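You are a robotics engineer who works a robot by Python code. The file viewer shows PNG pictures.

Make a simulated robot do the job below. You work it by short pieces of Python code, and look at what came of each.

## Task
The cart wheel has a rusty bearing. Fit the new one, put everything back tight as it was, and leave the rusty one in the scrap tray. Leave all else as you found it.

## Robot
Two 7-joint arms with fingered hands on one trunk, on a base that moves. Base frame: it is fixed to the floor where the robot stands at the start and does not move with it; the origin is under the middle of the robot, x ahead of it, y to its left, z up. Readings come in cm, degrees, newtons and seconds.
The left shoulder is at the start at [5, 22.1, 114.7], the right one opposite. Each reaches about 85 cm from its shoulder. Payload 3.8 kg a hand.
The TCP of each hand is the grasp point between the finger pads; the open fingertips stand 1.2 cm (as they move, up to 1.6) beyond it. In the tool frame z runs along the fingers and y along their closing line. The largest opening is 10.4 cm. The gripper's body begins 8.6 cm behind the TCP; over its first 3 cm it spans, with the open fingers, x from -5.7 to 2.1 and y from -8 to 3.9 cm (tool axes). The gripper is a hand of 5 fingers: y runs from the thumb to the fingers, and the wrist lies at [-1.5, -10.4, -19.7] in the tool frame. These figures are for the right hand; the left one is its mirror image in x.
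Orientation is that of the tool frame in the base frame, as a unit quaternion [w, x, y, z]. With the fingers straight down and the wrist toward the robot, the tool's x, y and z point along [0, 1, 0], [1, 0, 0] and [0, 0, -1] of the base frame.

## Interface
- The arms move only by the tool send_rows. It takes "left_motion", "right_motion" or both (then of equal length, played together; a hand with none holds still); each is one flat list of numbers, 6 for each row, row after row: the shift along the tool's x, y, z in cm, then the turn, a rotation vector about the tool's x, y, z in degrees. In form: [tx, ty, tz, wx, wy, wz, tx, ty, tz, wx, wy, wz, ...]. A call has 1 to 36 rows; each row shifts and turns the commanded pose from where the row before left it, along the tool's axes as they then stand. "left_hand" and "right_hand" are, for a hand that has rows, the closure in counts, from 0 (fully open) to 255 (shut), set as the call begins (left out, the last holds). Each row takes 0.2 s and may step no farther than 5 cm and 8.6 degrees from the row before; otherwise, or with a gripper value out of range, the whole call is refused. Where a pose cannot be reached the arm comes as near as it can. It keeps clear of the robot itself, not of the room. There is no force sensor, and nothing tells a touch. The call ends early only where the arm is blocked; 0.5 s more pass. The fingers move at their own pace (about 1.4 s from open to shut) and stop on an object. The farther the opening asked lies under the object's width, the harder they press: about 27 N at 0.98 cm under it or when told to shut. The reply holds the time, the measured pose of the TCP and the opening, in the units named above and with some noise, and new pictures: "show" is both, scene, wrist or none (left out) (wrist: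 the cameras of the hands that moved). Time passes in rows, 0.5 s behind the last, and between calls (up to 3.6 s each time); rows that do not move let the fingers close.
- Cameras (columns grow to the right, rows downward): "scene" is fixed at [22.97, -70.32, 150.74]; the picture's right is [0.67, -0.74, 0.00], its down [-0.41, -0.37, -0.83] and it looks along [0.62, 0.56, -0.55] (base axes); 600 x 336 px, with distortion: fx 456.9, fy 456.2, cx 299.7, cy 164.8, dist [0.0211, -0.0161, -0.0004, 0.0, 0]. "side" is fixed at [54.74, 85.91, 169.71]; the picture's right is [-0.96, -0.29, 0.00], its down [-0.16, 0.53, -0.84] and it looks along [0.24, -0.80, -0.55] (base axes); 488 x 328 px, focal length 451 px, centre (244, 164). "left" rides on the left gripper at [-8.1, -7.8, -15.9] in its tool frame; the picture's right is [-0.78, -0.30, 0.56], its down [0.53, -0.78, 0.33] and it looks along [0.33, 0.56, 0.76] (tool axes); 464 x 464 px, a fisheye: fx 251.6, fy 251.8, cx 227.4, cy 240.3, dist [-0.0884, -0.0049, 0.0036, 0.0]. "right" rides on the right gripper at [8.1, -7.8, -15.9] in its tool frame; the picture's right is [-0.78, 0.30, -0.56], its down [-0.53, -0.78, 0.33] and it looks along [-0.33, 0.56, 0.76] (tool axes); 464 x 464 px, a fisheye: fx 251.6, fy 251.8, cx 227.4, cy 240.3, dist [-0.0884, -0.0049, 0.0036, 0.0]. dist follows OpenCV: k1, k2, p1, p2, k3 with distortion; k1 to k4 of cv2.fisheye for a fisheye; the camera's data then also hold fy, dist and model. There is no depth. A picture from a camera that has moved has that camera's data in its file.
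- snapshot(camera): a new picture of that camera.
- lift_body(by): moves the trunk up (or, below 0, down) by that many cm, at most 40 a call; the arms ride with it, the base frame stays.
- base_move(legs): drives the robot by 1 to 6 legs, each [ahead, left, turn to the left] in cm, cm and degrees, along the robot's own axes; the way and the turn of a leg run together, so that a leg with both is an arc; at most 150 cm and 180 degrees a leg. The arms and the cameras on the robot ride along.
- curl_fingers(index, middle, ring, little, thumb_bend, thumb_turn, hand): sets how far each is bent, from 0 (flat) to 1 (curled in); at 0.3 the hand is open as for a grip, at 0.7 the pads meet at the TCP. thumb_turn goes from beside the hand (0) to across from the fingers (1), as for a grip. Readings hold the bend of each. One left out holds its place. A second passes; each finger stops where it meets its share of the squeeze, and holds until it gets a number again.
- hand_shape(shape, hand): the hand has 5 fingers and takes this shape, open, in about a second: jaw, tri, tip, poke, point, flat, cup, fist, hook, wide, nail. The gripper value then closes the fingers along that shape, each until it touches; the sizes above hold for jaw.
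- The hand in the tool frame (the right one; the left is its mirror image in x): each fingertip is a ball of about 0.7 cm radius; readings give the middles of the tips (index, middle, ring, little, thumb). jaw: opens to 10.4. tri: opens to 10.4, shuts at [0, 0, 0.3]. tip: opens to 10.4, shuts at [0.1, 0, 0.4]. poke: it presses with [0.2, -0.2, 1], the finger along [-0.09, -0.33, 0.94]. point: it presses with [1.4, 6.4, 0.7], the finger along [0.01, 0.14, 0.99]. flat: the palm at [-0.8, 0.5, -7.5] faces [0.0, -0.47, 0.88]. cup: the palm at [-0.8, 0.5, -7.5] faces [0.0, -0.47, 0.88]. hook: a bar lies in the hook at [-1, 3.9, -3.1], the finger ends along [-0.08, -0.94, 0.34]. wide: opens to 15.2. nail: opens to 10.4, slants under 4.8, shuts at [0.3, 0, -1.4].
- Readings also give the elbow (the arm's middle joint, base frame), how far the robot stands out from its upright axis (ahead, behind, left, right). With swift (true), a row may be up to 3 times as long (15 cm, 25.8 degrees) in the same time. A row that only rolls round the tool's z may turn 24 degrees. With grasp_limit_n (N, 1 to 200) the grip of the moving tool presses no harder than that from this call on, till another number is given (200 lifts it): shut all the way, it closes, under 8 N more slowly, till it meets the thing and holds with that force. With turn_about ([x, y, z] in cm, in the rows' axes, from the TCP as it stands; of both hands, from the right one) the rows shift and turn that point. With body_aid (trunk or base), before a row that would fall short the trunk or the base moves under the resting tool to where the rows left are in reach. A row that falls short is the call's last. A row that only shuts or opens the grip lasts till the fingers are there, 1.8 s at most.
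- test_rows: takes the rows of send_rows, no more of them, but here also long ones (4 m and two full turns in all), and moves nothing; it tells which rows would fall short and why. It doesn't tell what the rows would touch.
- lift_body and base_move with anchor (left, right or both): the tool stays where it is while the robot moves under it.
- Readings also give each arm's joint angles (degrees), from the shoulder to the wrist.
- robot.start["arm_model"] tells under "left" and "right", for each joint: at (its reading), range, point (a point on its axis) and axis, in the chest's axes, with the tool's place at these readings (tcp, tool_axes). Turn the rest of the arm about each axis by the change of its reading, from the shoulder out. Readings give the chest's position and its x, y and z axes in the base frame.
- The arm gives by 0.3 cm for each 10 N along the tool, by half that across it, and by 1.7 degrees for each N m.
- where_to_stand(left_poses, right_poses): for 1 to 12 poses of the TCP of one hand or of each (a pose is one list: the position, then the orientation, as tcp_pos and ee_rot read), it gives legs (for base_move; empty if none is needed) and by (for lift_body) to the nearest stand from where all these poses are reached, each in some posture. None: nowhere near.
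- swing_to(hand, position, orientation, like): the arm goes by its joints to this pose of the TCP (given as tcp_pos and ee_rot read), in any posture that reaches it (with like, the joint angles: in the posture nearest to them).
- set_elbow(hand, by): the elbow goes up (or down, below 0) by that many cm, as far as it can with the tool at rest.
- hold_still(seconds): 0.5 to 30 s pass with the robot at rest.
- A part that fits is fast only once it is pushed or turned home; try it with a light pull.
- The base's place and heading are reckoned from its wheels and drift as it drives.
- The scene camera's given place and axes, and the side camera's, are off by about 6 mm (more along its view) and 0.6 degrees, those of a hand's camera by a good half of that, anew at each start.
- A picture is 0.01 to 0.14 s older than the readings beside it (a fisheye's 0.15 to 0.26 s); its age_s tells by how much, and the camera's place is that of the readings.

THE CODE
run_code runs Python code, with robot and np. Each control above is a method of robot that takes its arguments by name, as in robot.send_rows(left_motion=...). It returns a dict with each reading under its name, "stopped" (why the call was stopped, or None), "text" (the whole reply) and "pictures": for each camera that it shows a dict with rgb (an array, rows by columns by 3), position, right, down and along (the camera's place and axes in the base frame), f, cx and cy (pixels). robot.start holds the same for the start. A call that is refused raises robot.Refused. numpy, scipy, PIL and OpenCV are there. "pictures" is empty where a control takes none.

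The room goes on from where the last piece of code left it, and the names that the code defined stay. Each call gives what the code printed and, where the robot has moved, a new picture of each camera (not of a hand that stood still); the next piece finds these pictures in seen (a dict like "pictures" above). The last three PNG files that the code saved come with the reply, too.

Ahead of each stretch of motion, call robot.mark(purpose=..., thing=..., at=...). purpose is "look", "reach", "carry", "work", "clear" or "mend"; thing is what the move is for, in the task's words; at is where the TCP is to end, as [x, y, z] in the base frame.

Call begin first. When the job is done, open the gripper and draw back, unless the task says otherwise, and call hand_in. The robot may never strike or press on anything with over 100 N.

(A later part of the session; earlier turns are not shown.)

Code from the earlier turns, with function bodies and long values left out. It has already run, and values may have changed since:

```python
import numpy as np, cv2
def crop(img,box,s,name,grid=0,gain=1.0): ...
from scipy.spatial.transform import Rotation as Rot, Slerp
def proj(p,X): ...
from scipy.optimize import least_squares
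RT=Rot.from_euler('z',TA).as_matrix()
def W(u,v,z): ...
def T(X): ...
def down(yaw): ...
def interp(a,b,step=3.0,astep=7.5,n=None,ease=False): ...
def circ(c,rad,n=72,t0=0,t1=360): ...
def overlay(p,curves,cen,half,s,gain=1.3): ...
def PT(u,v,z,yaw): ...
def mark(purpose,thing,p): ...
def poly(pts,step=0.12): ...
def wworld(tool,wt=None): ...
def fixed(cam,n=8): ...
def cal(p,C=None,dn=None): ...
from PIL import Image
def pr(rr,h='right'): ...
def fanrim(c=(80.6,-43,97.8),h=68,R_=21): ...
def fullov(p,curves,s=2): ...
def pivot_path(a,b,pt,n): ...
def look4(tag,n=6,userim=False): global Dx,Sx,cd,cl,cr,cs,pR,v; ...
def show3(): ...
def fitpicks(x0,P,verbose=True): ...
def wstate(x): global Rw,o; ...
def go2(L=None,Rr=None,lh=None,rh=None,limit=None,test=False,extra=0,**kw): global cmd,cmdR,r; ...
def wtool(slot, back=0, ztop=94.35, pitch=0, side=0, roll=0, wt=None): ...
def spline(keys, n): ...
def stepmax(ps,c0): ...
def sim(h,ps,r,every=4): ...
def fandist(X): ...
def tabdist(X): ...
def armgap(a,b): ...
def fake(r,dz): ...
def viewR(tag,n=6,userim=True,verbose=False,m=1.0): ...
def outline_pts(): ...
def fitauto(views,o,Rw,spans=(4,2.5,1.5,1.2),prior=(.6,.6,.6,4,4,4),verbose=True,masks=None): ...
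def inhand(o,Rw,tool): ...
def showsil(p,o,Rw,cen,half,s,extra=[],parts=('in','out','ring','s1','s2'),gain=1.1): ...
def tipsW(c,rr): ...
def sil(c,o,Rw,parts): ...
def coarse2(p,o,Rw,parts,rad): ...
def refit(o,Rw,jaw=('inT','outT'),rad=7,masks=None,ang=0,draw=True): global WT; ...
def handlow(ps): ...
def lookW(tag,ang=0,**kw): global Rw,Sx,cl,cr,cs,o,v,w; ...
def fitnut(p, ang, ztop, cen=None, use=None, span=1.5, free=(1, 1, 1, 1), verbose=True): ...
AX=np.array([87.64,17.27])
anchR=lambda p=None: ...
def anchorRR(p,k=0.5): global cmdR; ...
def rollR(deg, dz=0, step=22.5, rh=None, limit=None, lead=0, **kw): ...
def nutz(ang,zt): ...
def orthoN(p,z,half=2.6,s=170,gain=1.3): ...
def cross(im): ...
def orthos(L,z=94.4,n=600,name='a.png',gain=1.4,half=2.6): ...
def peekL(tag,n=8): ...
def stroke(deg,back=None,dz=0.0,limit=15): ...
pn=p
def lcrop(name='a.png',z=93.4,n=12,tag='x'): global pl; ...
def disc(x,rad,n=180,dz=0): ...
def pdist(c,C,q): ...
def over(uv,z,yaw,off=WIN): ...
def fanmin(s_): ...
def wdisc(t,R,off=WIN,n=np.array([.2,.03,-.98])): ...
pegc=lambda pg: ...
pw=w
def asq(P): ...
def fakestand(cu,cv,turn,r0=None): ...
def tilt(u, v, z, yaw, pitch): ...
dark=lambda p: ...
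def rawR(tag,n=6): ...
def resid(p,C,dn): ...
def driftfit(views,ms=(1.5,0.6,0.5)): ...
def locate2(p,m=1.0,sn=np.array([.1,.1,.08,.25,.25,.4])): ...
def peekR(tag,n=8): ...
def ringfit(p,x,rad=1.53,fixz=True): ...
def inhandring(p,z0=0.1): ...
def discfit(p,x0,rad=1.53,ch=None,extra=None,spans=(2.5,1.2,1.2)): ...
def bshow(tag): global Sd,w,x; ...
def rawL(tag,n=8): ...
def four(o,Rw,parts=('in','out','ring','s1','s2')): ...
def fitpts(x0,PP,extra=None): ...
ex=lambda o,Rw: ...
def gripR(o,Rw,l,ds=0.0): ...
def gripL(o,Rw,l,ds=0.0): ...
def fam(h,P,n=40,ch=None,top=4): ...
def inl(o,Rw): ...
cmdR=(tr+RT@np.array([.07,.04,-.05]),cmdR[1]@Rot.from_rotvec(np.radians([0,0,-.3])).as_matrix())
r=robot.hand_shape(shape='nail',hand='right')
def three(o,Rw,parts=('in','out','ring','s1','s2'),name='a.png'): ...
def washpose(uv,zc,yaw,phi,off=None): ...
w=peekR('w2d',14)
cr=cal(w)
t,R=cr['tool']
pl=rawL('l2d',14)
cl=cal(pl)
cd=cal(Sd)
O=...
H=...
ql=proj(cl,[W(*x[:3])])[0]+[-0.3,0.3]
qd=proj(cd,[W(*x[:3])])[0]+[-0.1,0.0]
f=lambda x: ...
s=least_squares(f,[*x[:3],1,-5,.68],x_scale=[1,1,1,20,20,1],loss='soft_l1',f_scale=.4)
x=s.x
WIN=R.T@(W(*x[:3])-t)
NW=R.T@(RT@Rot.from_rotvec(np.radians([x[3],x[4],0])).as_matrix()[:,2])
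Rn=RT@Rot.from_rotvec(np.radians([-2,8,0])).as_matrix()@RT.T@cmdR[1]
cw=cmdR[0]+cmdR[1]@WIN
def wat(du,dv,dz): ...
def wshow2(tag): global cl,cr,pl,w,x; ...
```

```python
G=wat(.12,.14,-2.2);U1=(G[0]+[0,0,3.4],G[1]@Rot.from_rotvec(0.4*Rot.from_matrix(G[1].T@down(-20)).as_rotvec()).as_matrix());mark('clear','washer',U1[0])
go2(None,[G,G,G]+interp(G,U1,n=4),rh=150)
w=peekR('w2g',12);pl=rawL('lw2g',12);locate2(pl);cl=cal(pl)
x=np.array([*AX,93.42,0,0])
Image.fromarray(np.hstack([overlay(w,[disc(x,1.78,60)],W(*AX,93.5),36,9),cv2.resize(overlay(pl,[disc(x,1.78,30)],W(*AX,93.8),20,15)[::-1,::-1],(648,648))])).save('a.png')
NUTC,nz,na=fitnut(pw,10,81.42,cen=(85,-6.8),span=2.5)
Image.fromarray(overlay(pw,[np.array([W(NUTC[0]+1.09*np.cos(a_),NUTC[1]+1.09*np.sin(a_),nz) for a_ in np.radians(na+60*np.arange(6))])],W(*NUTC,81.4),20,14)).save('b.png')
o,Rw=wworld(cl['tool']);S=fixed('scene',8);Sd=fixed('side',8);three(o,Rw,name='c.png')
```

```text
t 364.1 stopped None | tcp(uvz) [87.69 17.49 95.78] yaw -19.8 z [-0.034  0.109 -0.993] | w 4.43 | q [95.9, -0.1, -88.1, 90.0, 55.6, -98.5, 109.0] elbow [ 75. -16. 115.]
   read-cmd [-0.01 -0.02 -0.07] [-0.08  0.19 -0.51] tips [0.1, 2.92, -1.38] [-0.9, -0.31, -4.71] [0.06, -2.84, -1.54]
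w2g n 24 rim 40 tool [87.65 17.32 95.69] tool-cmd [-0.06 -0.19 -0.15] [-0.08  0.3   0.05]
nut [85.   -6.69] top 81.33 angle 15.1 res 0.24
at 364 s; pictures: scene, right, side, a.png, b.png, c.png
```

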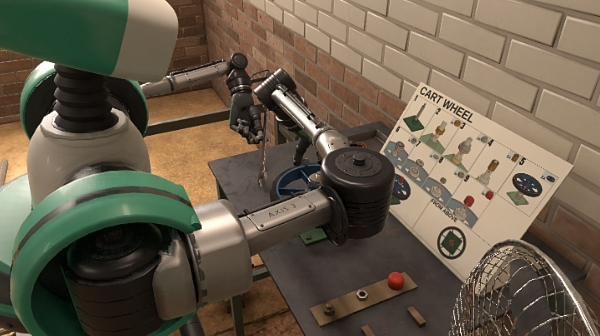

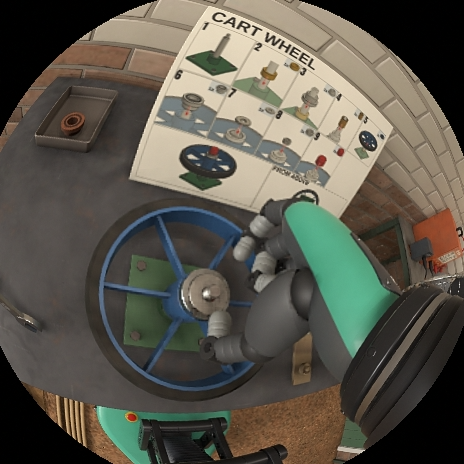

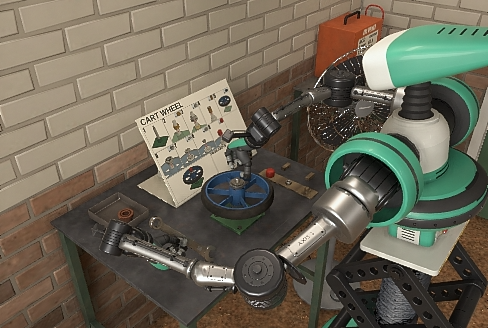

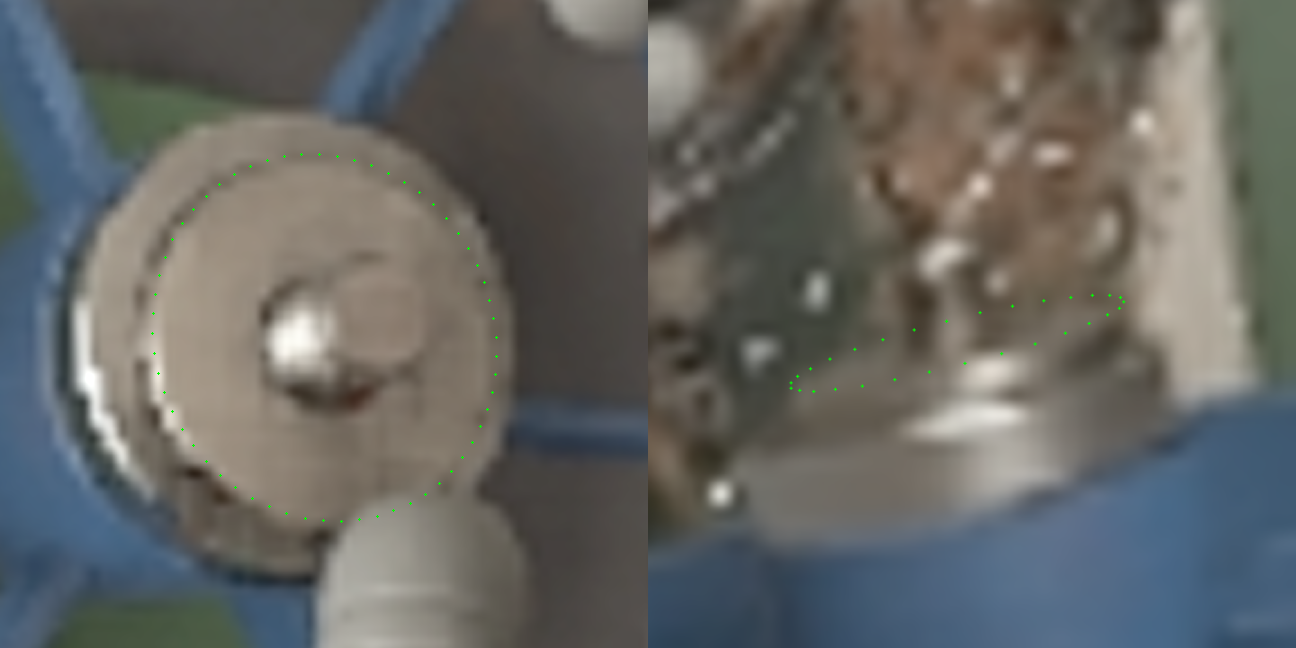

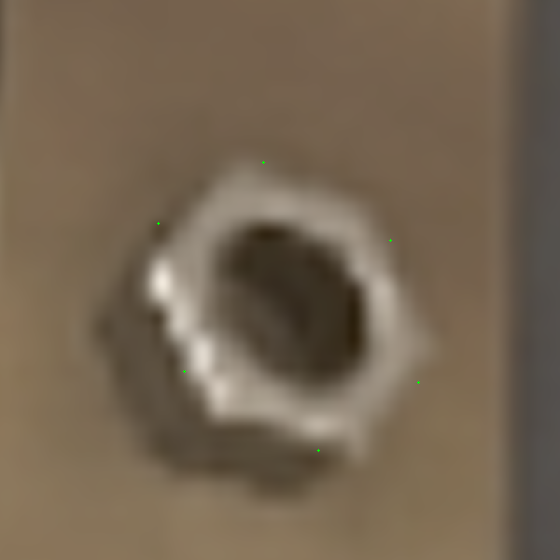

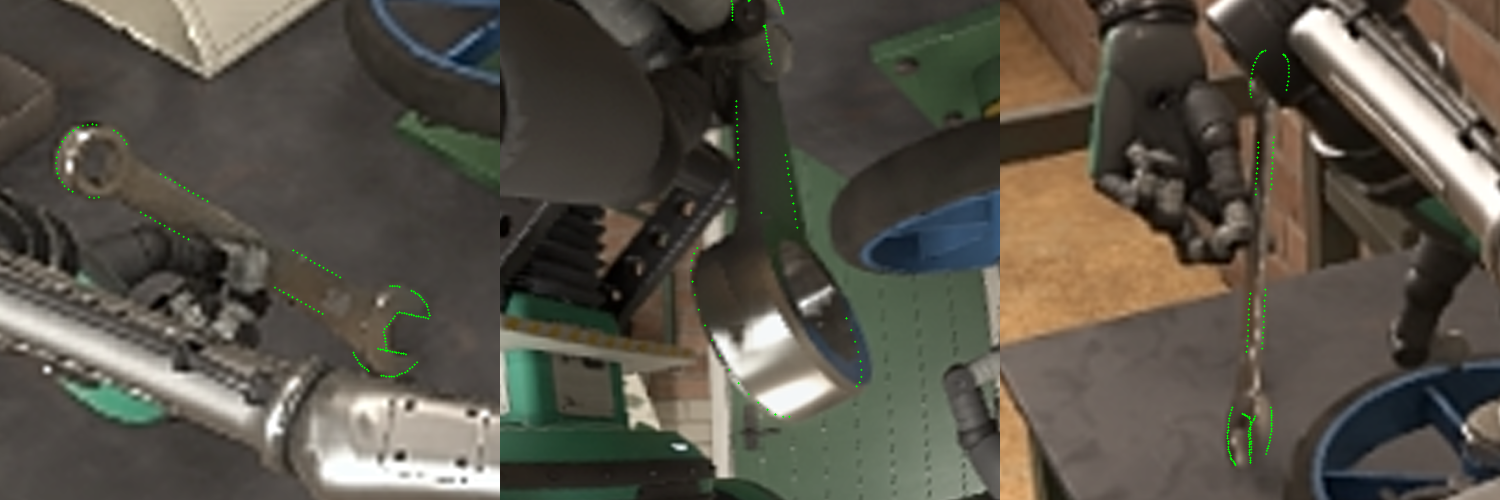

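```python
for p_ in (pw,pn):NUTC,nz,na=fitnut(p_,35,81.42,cen=(85,-6.75),span=1.5)
hexa=lambda c_,z,an:np.array([W(c_[0]+1.09*np.cos(a_),c_[1]+1.09*np.sin(a_),z) for a_ in np.radians(an+60*np.arange(6))])
Image.fromarray(np.hstack([overlay(p_,[poly(np.vstack([hexa(NUTC,nz,na),hexa(NUTC,nz,na)[:1]]))],W(*NUTC,81.4),20,14) for p_ in(pw,pn)])).save('b.png')
for yw in(na-30,na-90):
    keys=[cmdR,PT(86.8,12,96.8,(-20*3+yw)/4),PT(85.8,1,94,(-20+yw)/2),PT(85.1,-5.5,87.5,yw),PT(*NUTC,82.2,yw)]
    ps=spline(keys,15)+[PT(*NUTC,79.8,yw)];print(stepmax(ps,cmdR));sR=sim('right',ps,r,8);print('yaw',yw,'fan',fanmin(sR))
```

```text
nut [84.99 -6.69] top 81.31 angle 31.4 res 0.14
nut [84.97 -6.75] top 81.17 angle 28.4 res 0.17
(np.float64(2.4), np.float64(3.5))
7 [86.  1. 94.] m 20 e 0.0 [ 97.  31. -93. 121.  52. -95. 100.] el [ 73. -31. 115.] wr [ 75.   2. 114.]
15 [85. -7. 80.] m 20 e 0.0 [  84.   47. -107.  124.   28.  -73.   95.] el [ 67. -38. 110.] wr [ 74.  -8. 100.]
yaw -1.5889550365374028 fan 8.233914646328579
(np.float64(2.4), np.float64(5.8))
7 [86.  1. 94.] m 2 e 0.0 [  94.   21.  -90.  111.   57. -113.  126.] el [ 74. -26. 114.] wr [ 77.   7. 114.]
15 [85. -7. 80.] m 8 e 0.0 [  83.   27. -102.  107.   51. -107.  144.] el [ 72. -29. 108.] wr [ 79.   2. 100.]
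yaw -61.5889550365374 fan 7.450673677451036
at 364 s; pictures: b.png
```

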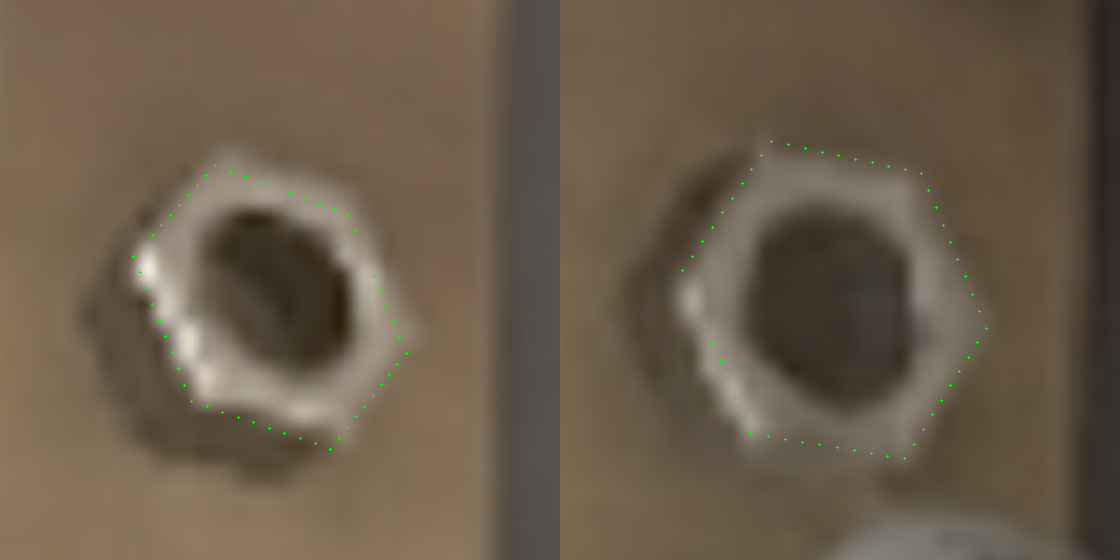

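```python
NUTC=np.array([84.97,-6.72]);yw=-12;NIN=np.array([.15,-.04,0])
keys=[cmdR,PT(86.8,12,96.6,-18),PT(85.8,1,93.5,-15),PT(85.1,-5.5,87,yw),over(NUTC+[.12,.12],81.6,yw,NIN)]
ps=spline(keys,15);print(stepmax(ps,cmdR));sR=sim('right',ps,r,8);print('fan',fanmin(sR))
mark('reach','nut',W(*NUTC,79.8));go2(None,ps,rh=183);pr(r)
w=peekR('n2a',12);c_,z_,a_=fitnut(w,30,81.35,cen=NUTC,span=1.5,free=(1,1,0,1));t,R=cal(w)['tool'];print('nut in tool',(R.T@(W(*c_,z_)-t)).round(2))
crop(w['rgb'],(150,190,310,370),5,'a.png',gain=1.3)
```

```text
(np.float64(2.3), np.float64(2.9))
7 [86.  1. 94.] m 18 e 0.0 [ 96.  29. -93. 120.  52. -97. 104.] el [ 73. -30. 115.] wr [ 75.   2. 113.]
14 [85. -7. 82.] m 20 e 0.0 [  87.   44. -106.  124.   33.  -82.  103.] el [ 68. -37. 111.] wr [ 75.  -6. 101.]
fan 7.952679256725574
t 367.6 stopped None | tcp(uvz) [85.32 -6.7  81.59] yaw -11.8 z [ 0.002  0.    -1.   ] | w 2.98 | q [86.9, 44.7, -106.5, 124.0, 32.1, -81.0, 103.2] elbow [ 68. -37. 111.]
   read-cmd [ 0.22  0.05 -0.01] [-0.14  0.03 -0.25] tips [0.22, 2.27, -1.29] [-0.87, -0.36, -4.73] [0.08, -2.3, -1.45]
367.6 nail 2.98 [0.7, 0.93, 0.95, 0.96, 0.5, 1.0] [[0.22, 2.27, -1.29], [-0.87, -0.36, -4.73], [-2.49, -0.69, -5.65], [-3.75, -0.75, -6.26], [0.08, -2.3, -1.45]]
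n2a n 14 rim 14 tool [85.16 -6.81 81.57] tool-cmd [ 0.07 -0.06 -0.03] [-0.17 -0.1  -0.15]
nut [84.99 -6.68] top 81.35 angle 32.3 res 0.22
nut in tool [ 0.1  -0.2   0.22]
at 368 s; pictures: scene, right, side, a.png
```

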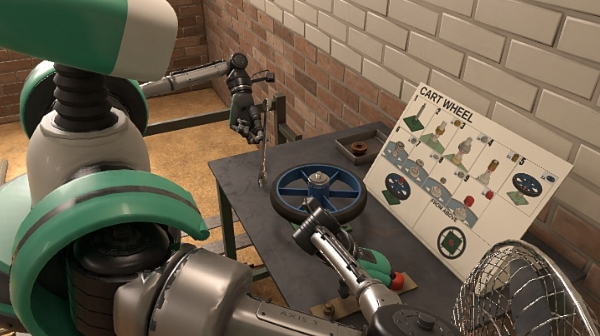

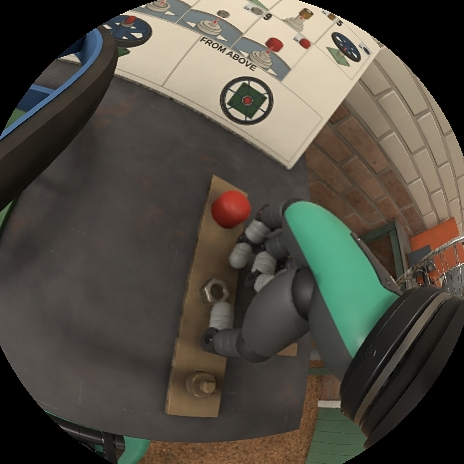

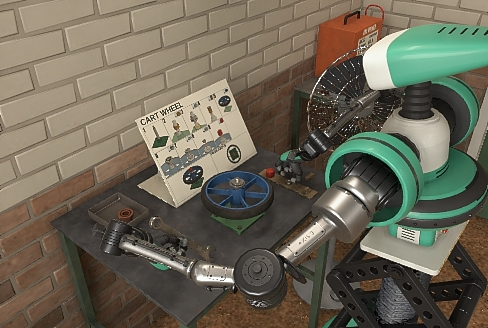

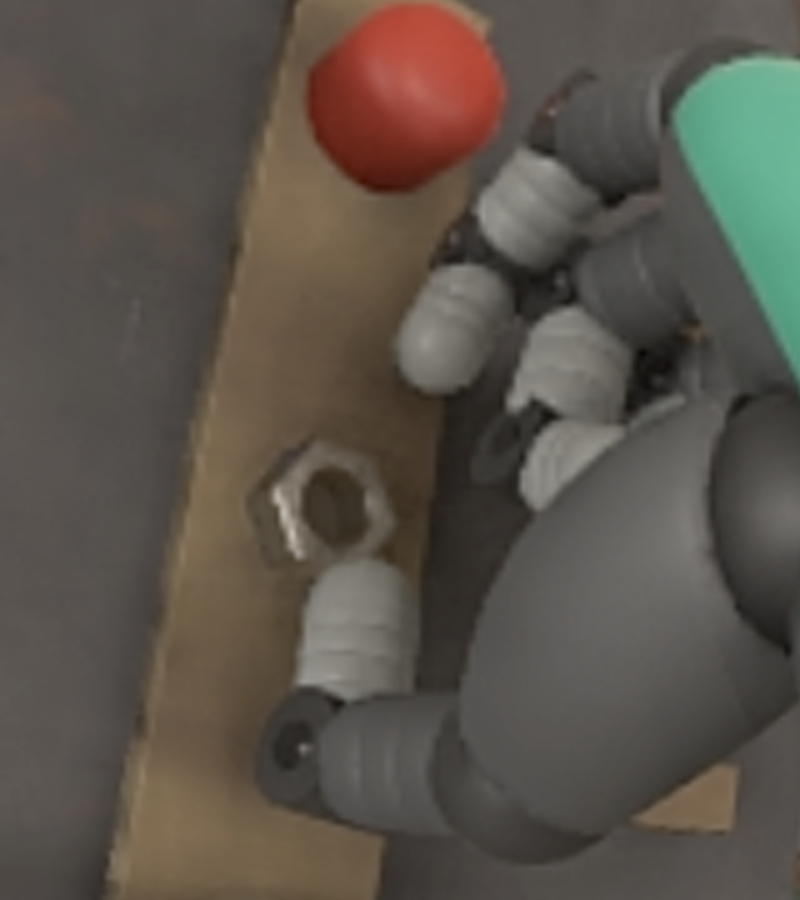

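```python
G=over(NUTC+[.02,.1],79.68,yw,NIN)
go2(None,interp(cmdR,G,n=3));go2(None,[G],rh=255,limit=5);pr(r)
U1=(G[0]+[0,0,2.4],G[1]);mark('carry','nut',W(*AX,93.5))
go2(None,interp(G,U1,n=3));pr(r);w=peekR('n2b',14)
crop(w['rgb'],(195,255,259,319),14,'a.png',grid=5,gain=1.3)
Sd=fixed('side',12);Image.fromarray(overlay(Sd,[],W(*NUTC,84),25,14)).save('b.png')
```

```text
t 368.7 stopped None | tcp(uvz) [85.2  -6.66 79.94] yaw -11.8 z [ 0.01  -0.001 -1.   ] | w 3.09 | q [84.7, 43.9, -107.4, 122.5, 29.4, -80.2, 104.4] elbow [ 68. -37. 110.]
   read-cmd [0.2  0.11 0.26] [-0.55  0.07 -0.25] tips [0.15, 2.21, -1.43] [-0.87, -0.36, -4.73] [0.08, -2.3, -1.45]
t 369.4 stopped None | tcp(uvz) [85.07 -6.61 79.82] yaw -11.7 z [ 0.007  0.002 -1.   ] | w 2.16 | q [84.7, 44.0, -107.4, 122.7, 29.6, -80.1, 104.3] elbow [ 68. -37. 110.]
   read-cmd [0.07 0.17 0.14] [-0.35  0.18 -0.35] tips [0.32, 1.51, -1.4] [-0.87, -0.36, -4.73] [0.18, -1.81, -1.57]
369.4 nail 2.16 [0.73, 0.93, 0.95, 0.96, 0.5, 1.0] [[0.32, 1.51, -1.4], [-0.87, -0.36, -4.73], [-2.49, -0.69, -5.65], [-3.75, -0.75, -6.26], [0.18, -1.81, -1.57]]
t 370.5 stopped None | tcp(uvz) [85.16 -6.61 82.13] yaw -11.7 z [ 0.005  0.    -1.   ] | w 1.46 | q [86.4, 45.2, -105.2, 125.0, 32.4, -82.1, 102.7] elbow [ 68. -37. 111.]
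   read-cmd [0.16 0.16 0.05] [-0.29  0.08 -0.35] tips [0.33, 1.43, -1.31] [-0.92, -0.46, -5.4] [0.29, -1.56, -1.54]
370.5 nail 1.46 [0.73, 0.98, 0.99, 1.0, 0.5, 1.0] [[0.33, 1.43, -1.31], [-0.92, -0.46, -5.4], [-2.52, -0.82, -6.24], [-3.64, -0.72, -6.7], [0.29, -1.56, -1.54]]
n2b n 15 rim 14 tool [84.97 -6.81 82.01] tool-cmd [-0.02 -0.04 -0.07] [-0.27 -0.04 -0.09]
at 370 s; pictures: scene, right, side, a.png, b.png
```

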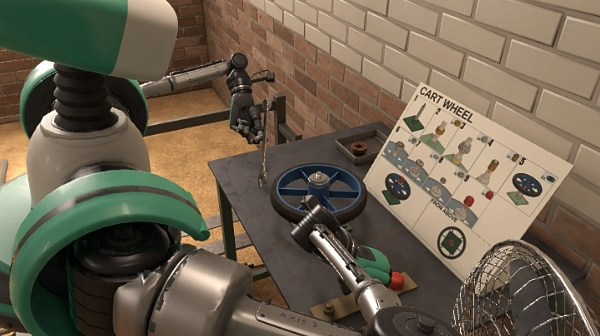

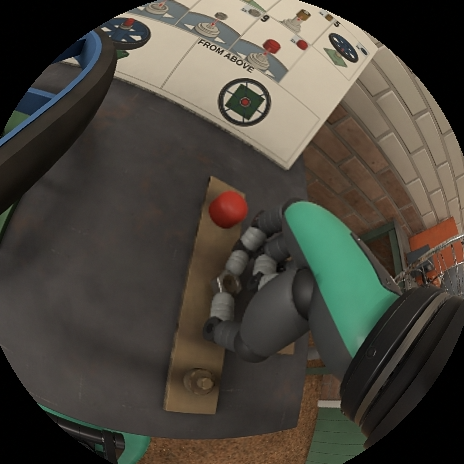

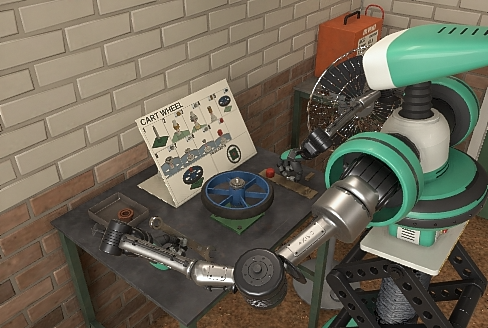

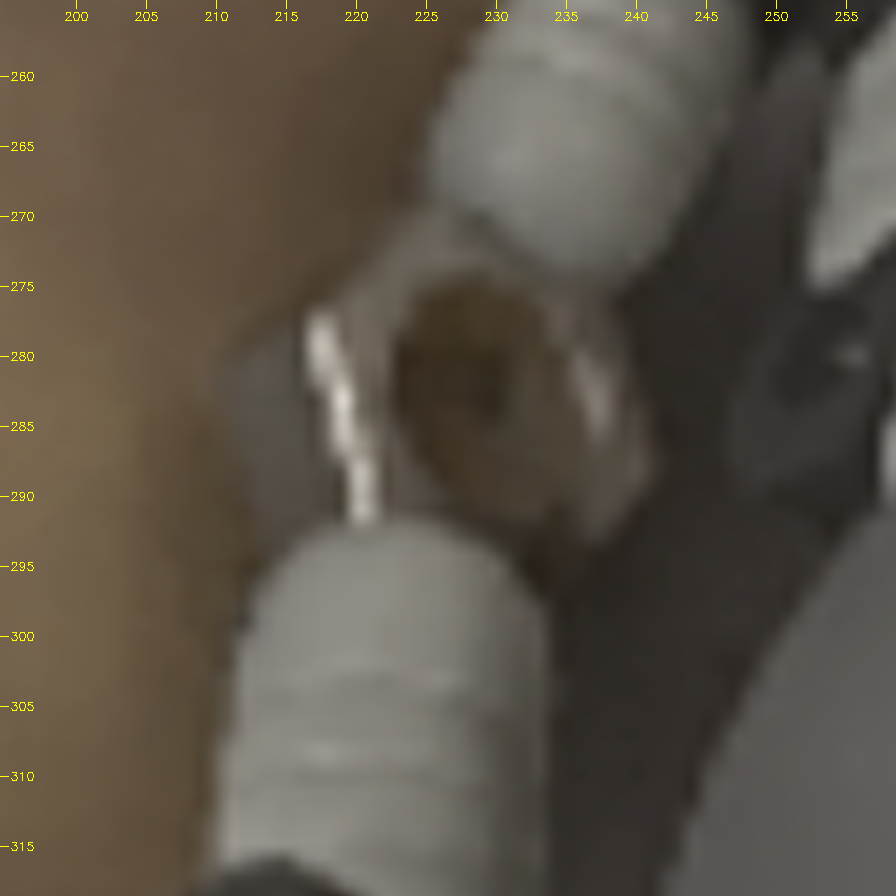

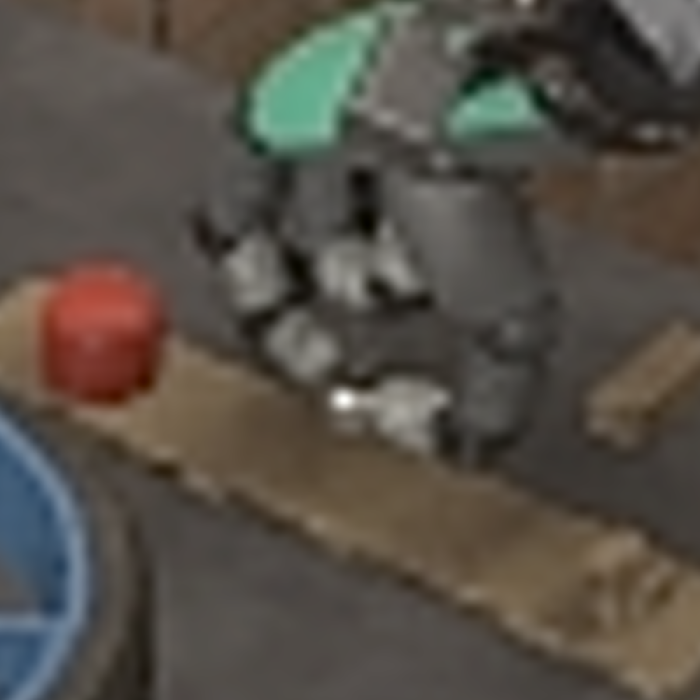

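```python
def hexmodel(y):
    # y: top centre in tool (3), tilts about tool x,y, spin
    Rn=Rot.from_rotvec(np.radians([y[3],y[4],0])).as_matrix()@Rot.from_euler('z',y[5],degrees=True).as_matrix();a_=np.radians(60*np.arange(6))
    top=y[:3]+np.c_[1.09*np.cos(a_),1.09*np.sin(a_),0*a_]@Rn.T;return top,top+0.88*Rn[:,2],Rn
def hexfit(p,TP,BP,y0,zprior=-1.62):
    c=cal(p);t,R=c['tool']
    def f(y):
        top,bot,Rn=hexmodel(y);a=proj(c,t+top@R.T);b=proj(c,t+bot@R.T)
        return np.r_[np.concatenate([k*(a[np.linalg.norm(a-q,axis=1).argmin()]-q) for q,k in TP]+[k*(b[np.linalg.norm(b-q,axis=1).argmin()]-q) for q,k in BP]),(y[2]-zprior)/.15,y[3]/10,y[4]/15]
    s=least_squares(f,y0,x_scale=[1,1,1,30,30,30],loss='soft_l1');print(s.x.round(2),s.fun.round(1));return s.x
TP=[((217.3,276.7),1),((224.8,269.3),1),((241.5,288),1),((220.7,292.5),.7),((238,276),.4),((234,297),.3)];BP=[((210.3,280.7),1)]
yN=hexfit(w,TP,BP,np.array([.3,-.05,-1.6,0,0,5]))
def hexcurves(tool,y):
    t,R=tool;top,bot,Rn=hexmodel(y);return [poly(t+np.vstack([h_,h_[:1]])@R.T) for h_ in(top,bot)]
Image.fromarray(overlay(w,hexcurves(cal(w)['tool'],yN),cal(w)['tool'][0]+[0,0,1.4],24,16)).save('a.png')
NIN=yN[:3]+0.44*hexmodel(yN)[2][:,2]
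keys=[cmdR,PT(85.2,-5.3,87.5,-8),PT(85.8,1,93.8,10),PT(87,11,96.6,62),PT(87.7,16.5,96,110),over(AX+[.1,.1],94.7,128,NIN)]
ps=spline(keys,24);print(stepmax(ps,cmdR));sR=sim('right',ps,r,4);print('fan',fanmin(sR));go2(None,ps,test=True)
```

```text
[ 0.28 -0.02 -1.61  5.33 -1.37 -6.44] [-0.5  0.5  0.5 -0.6 -0.1  0.3  0.2 -0.3 -0.3 -0.6 -0.1  0.1  0.   0.1
  0.1  0.5 -0.1]
(np.float64(3.1), np.float64(7.0))
3 [86. -2. 92.] m 17 e 0.0 [ 96.  42. -97. 127.  47. -82.  89.] el [ 70. -36. 115.] wr [ 75.  -4. 111.]
7 [86.  6. 96.] m 25 e 0.0 [100.  35. -92. 119.  59. -69.  62.] el [ 72. -33. 117.] wr [ 78.  -0. 116.]
11 [87. 10. 97.] m 35 e 0.0 [ 99.  31. -90. 109.  74. -57.  30.] el [ 73. -31. 116.] wr [ 82.   1. 116.]
15 [87. 13. 97.] m 47 e 0.0 [ 95.  24. -87.  96.  93. -56.  -8.] el [ 74. -28. 115.] wr [ 87.   3. 116.]
19 [88. 16. 96.] m 35 e 0.0 [ 92.  12. -82.  77. 108. -67. -44.] el [ 75. -22. 113.] wr [ 92.   6. 116.]
23 [88. 18. 95.] m 22 e 0.0 [ 90.  -1. -80.  56. 114. -82. -73.] el [ 75. -15. 113.] wr [ 96.  10. 114.]
fan 8.175475230281496
24 rows: every row is in reach
right fingertips at the last pose, as now bent (base frame): [[87.0, -16.3, 96.0], [88.6, -17.7, 100.2], [90.1, -17.6, 100.9], [91.3, -17.3, 101.6], [87.8, -19.2, 96.2]]
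at 370 s; pictures: scene, side, a.png
```

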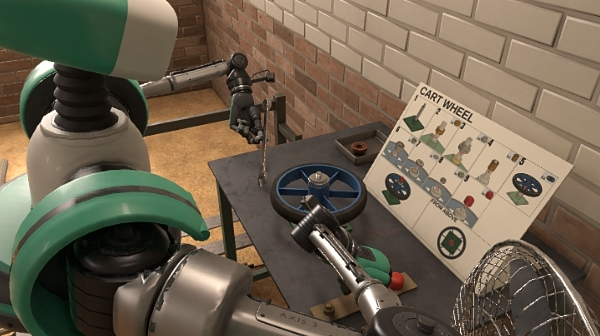

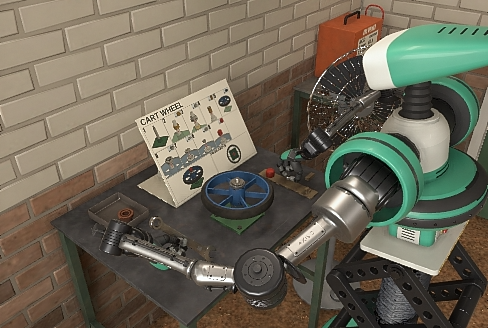

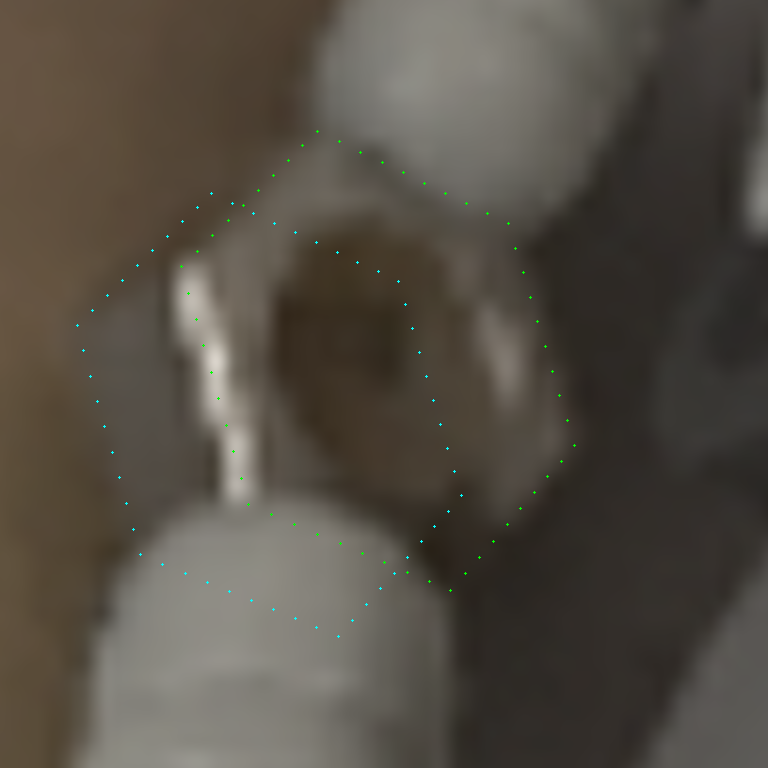

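```python
go2(None,ps);pr(r)
def nshow(tag,y=None):
    global w,pl,cl,cr
    y=yN if y is None else y
    w=peekR(tag,14);cr=cal(w);t,R=cr['tool'];top,bot,Rn=hexmodel(y);cb=T(t+R@bot.mean(0));print('nut bottom centre',cb.round(2),(cb[:2]-AX).round(2),'axis',(RT.T@R@Rn[:,2]).round(3))
    pl=rawL('l'+tag,12);locate2(pl);cl=cal(pl);cv=hexcurves(cr['tool'],y);st=[circ(W(*AX,94.62),.58,24),circ(W(*AX,93.42),1.78,60),circ(W(*AX,93.42),.66,24)]
    Image.fromarray(np.hstack([overlay(w,cv+st,W(*AX,94.7),32,10),overlay(w,[],W(*AX,94.7),32,10)])).save('a.png')
    Image.fromarray(np.hstack([overlay(pl,[c_[::3] for c_ in cv+st],W(*AX,94.8),20,15)[::-1,::-1],overlay(pl,[],W(*AX,94.8),20,15)[::-1,::-1]])).save('b.png')
nshow('n2c')
```

```text
t 375.7 stopped None | tcp(uvz) [87.91 17.75 94.92] yaw 128.4 z [ 0.008  0.002 -1.   ] | w 1.43 | q [90.0, -0.1, -79.4, 57.5, 112.9, -82.7, -72.6] elbow [ 75. -16. 113.]
   read-cmd [-0.    0.16  0.22] [ 0.17 -0.42 -0.42] tips [0.33, 1.43, -1.31] [-0.97, -0.35, -5.68] [0.15, -1.64, -1.56]
375.7 nail 1.43 [0.73, 1.0, 1.0, 1.0, 0.5, 1.0] [[0.33, 1.43, -1.31], [-0.97, -0.35, -5.68], [-2.52, -0.47, -6.42], [-3.63, -0.62, -6.98], [0.15, -1.64, -1.56]]
n2c n 2 rim 36 tool [87.85 17.47 94.78] tool-cmd [-0.07 -0.12  0.08] [0.01 0.24 0.57]
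nut bottom centre [87.71 17.23 95.51] [ 0.07 -0.04] axis [ 0.072 -0.062 -0.995]
at 376 s; pictures: scene, right, side, a.png, b.png
```

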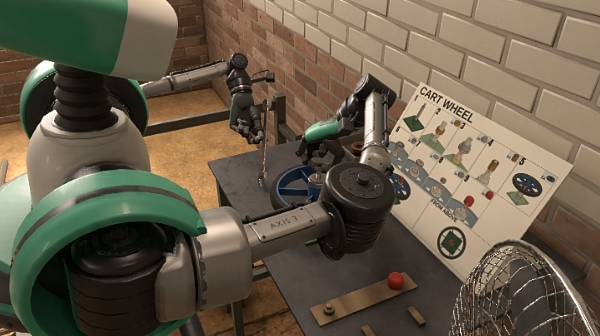

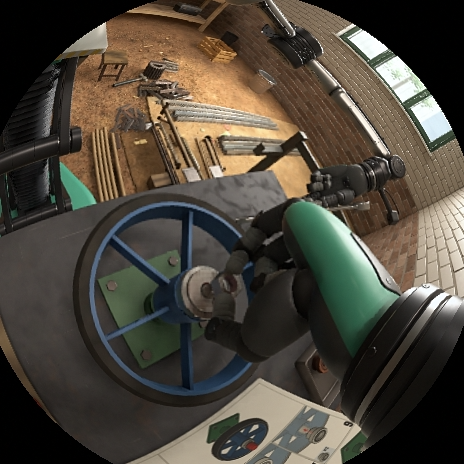

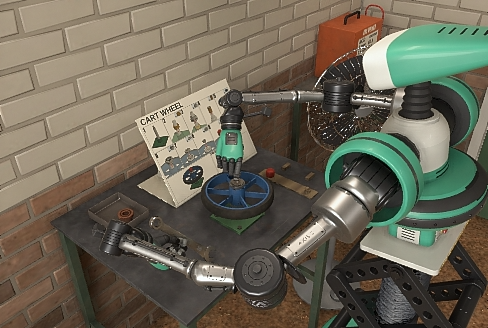

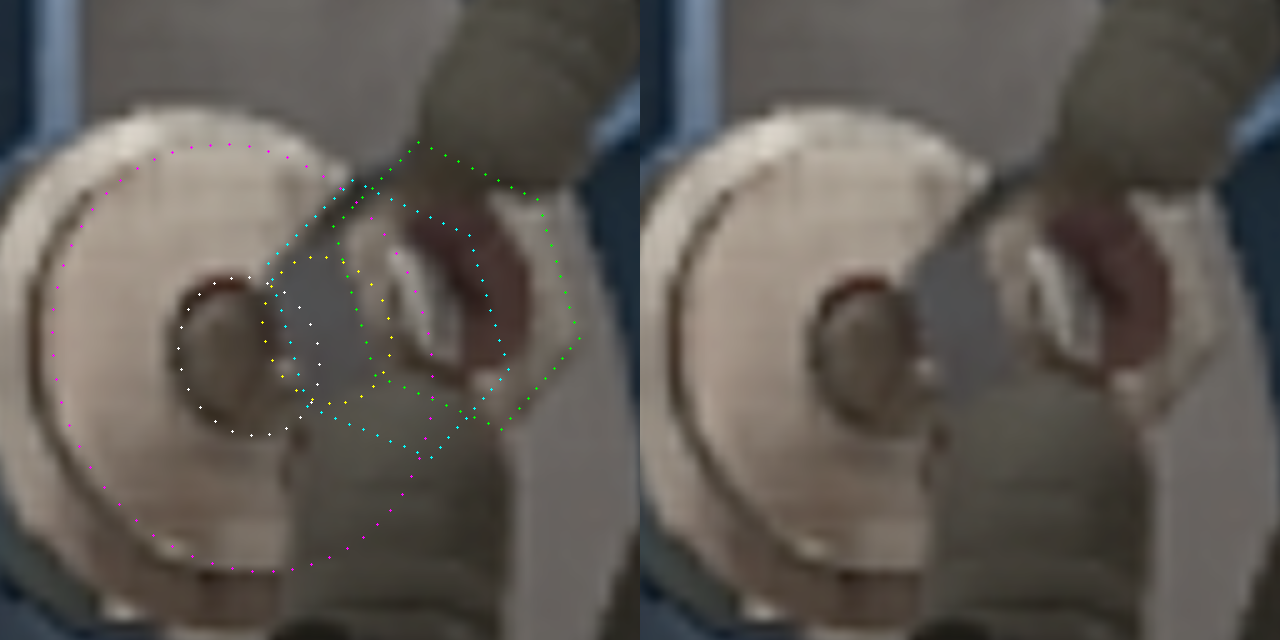

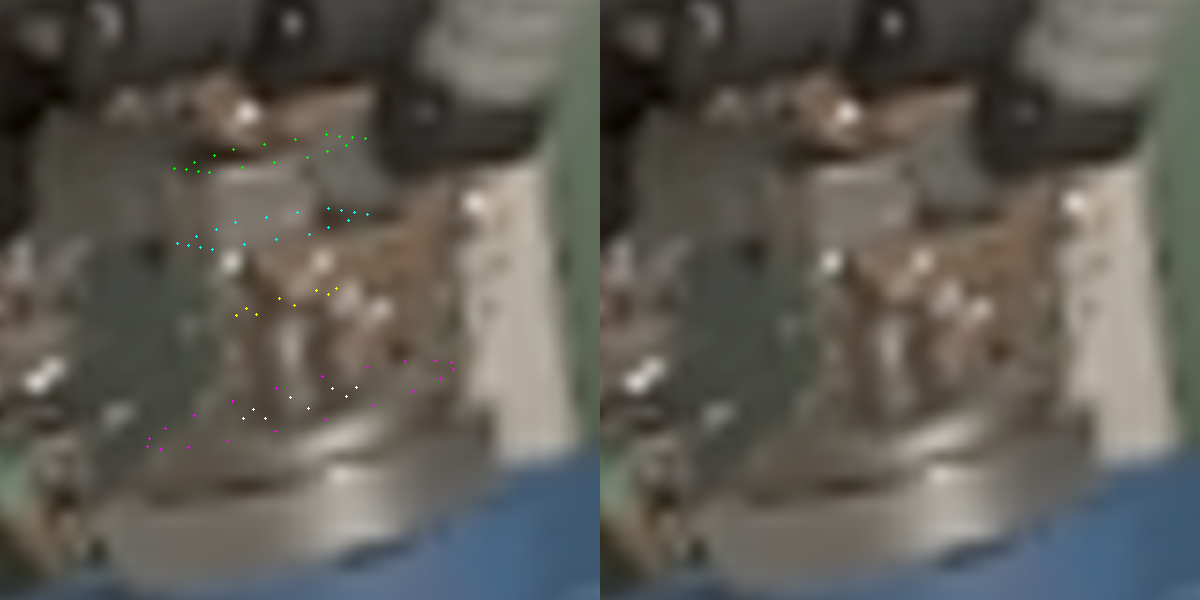

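```python
top,bot,Rn=hexmodel(yN);NB_=bot.mean(0);t,R=cr['tool']
ax=R@Rn[:,2];rv_=np.cross(ax,[0,0,-1.]);Rlev=Rot.from_rotvec(rv_).as_matrix()@cmdR[1];cn=cmdR[0]+cmdR[1]@NB_
def nat(du,dv,dz,turn=0):
    R_=Rot.from_euler('z',turn,degrees=True).as_matrix()@Rlev;return (cn+RT@np.array([du,dv,dz])-R_@NB_,R_)
go2(None,interp(cmdR,nat(-.05,.02,-.6),n=2)+interp(nat(-.05,.02,-.6),nat(-.05,.02,-1.3),n=3));pr(r);nshow('n2d')
```

```text
t 377.1 stopped None | tcp(uvz) [87.68 17.71 93.53] yaw 128.4 z [-0.07   0.063 -0.996] | w 1.37 | q [86.6, -0.4, -77.6, 54.2, 115.1, -83.4, -75.9] elbow [ 74. -16. 111.]
   read-cmd [-0.14  0.06  0.12] [ 0.01 -0.13 -0.45] tips [0.26, 1.31, -1.33] [-0.97, -0.35, -5.68] [0.15, -1.7, -1.42]
377.1 nail 1.37 [0.73, 1.0, 1.0, 1.0, 0.5, 1.0] [[0.26, 1.31, -1.33], [-0.97, -0.35, -5.68], [-2.52, -0.47, -6.42], [-3.63, -0.62, -6.98], [0.15, -1.7, -1.42]]
n2d n 1 rim 36 tool [87.67 17.51 93.51] tool-cmd [-0.14 -0.14  0.1 ] [-0.17  0.09 -0.56]
nut bottom centre [87.58 17.23 94.23] [-0.06 -0.04] axis [ 0.001  0.006 -1.   ]
at 377 s; pictures: scene, right, side, a.png, b.png
```

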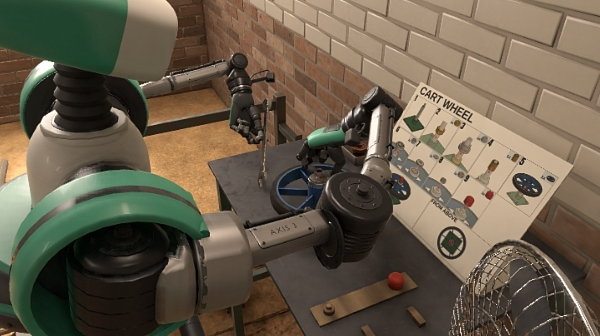

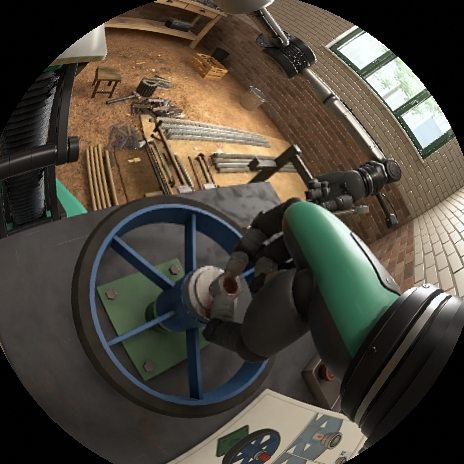

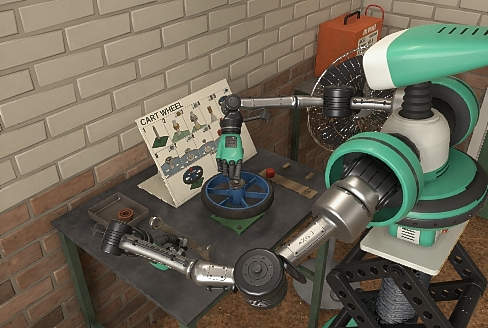

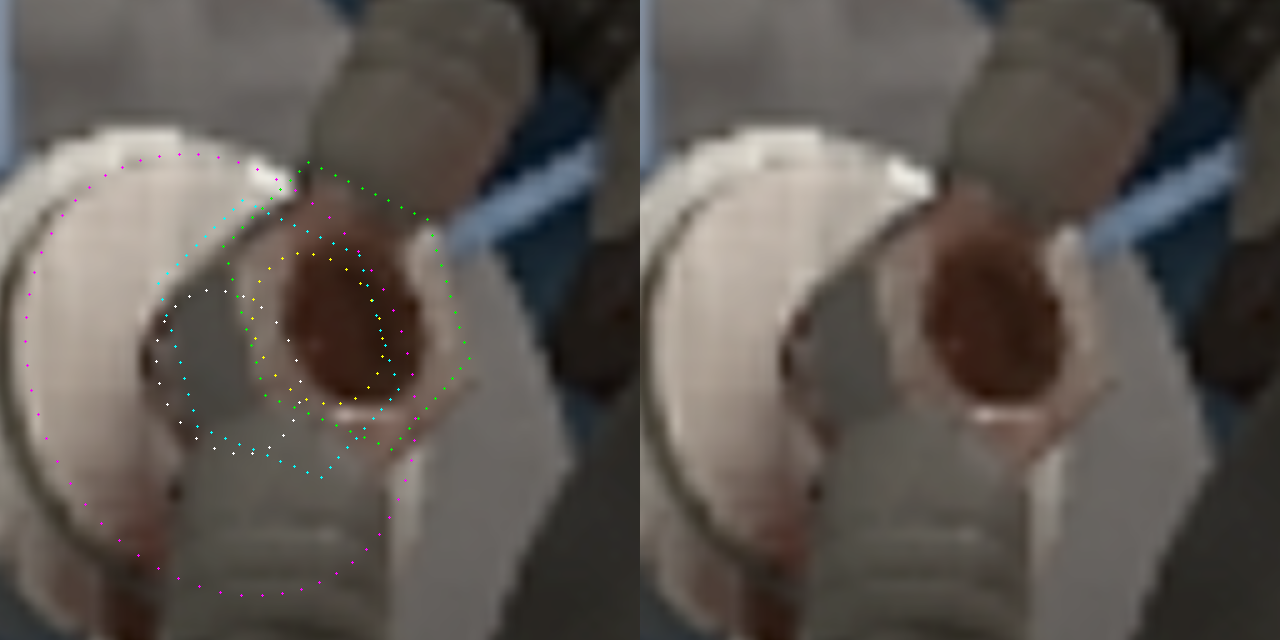

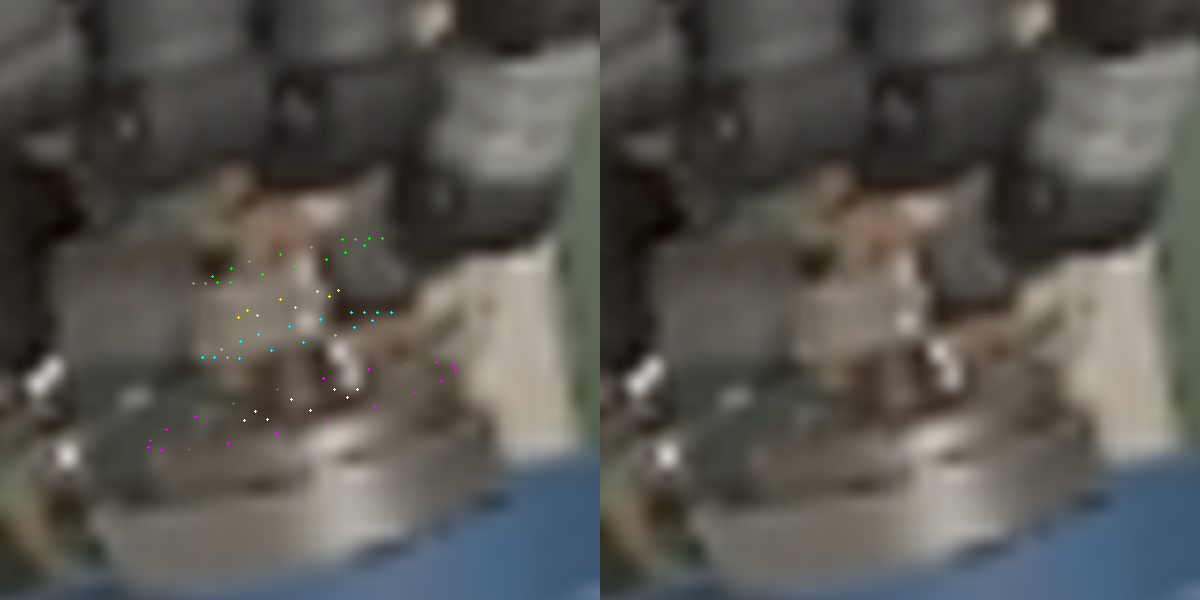

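```python
NB_=NB_+[0,-.07,0];cn=cmdR[0]+cmdR[1]@NB_+RT@np.array([.04,.03,0]);Rlev=cmdR[1]
n=22;wt=np.ones(n);wt[0]=wt[-1]=.55;cum=np.cumsum(wt)/wt.sum()
ps=[nat(0,0,-.12)]+[nat(0,0,-.12-.085*k,-170*k) for k in cum];print(stepmax(ps,cmdR));sR=sim('right',ps,r,8);go2(None,ps,test=True)
mark('work','nut',ps[-1][0]);go2(None,ps,limit=10);pr(r);nshow('n2e')
```

```text
(np.float64(0.1), np.float64(8.1))
7 [88. 18. 93.] m 42 e 0.0 [ 92.  19. -90.  92.  88. -46.  -3.] el [ 74. -25. 113.] wr [ 87.   5. 112.]
15 [88. 17. 93.] m 31 e 0.0 [ 96.   8. -95. 101.  45. -80.  88.] el [ 75. -20. 115.] wr [ 76.  13. 112.]
22 [88. 17. 93.] m 1 e 0.0 [  92.  -14.  -91.   74.   50. -114.  123.] el [ 73.  -9. 113.] wr [ 77.  24. 112.]
23 rows: every row is in reach
right fingertips at the last pose, as now bent (base frame): [[88.0, -19.0, 94.8], [86.0, -17.8, 98.9], [84.4, -18.2, 99.5], [83.3, -18.5, 100.0], [86.6, -16.4, 94.5]]
t 382.1 stopped None | tcp(uvz) [87.78 17.14 93.37] yaw -41.8 z [ 0.081 -0.043 -0.996] | w 1.38 | q [90.5, -12.8, -90.1, 75.4, 47.9, -114.5, 122.8] elbow [ 74. -10. 113.]
   read-cmd [-0.04  0.14  0.16] [ 0.23  0.23 -0.22] tips [0.41, 1.39, -1.45] [-0.89, -0.27, -5.84] [0.31, -1.58, -1.5]
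382.1 nail 1.38 [0.73, 1.0, 1.0, 1.0, 0.5, 1.0] [[0.41, 1.39, -1.45], [-0.89, -0.27, -5.84], [-2.53, -0.4, -6.52], [-3.68, -0.64, -7.0], [0.31, -1.58, -1.5]]
n2e n 25 rim 39 tool [87.7  16.99 93.3 ] tool-cmd [-0.12 -0.    0.1 ] [ 0.16  0.26 -2.  ]
nut bottom centre [87.73 17.29 94.03] [0.09 0.02] axis [-0.004 -0.002 -1.   ]
at 382 s; pictures: scene, right, side, a.png, b.png
```

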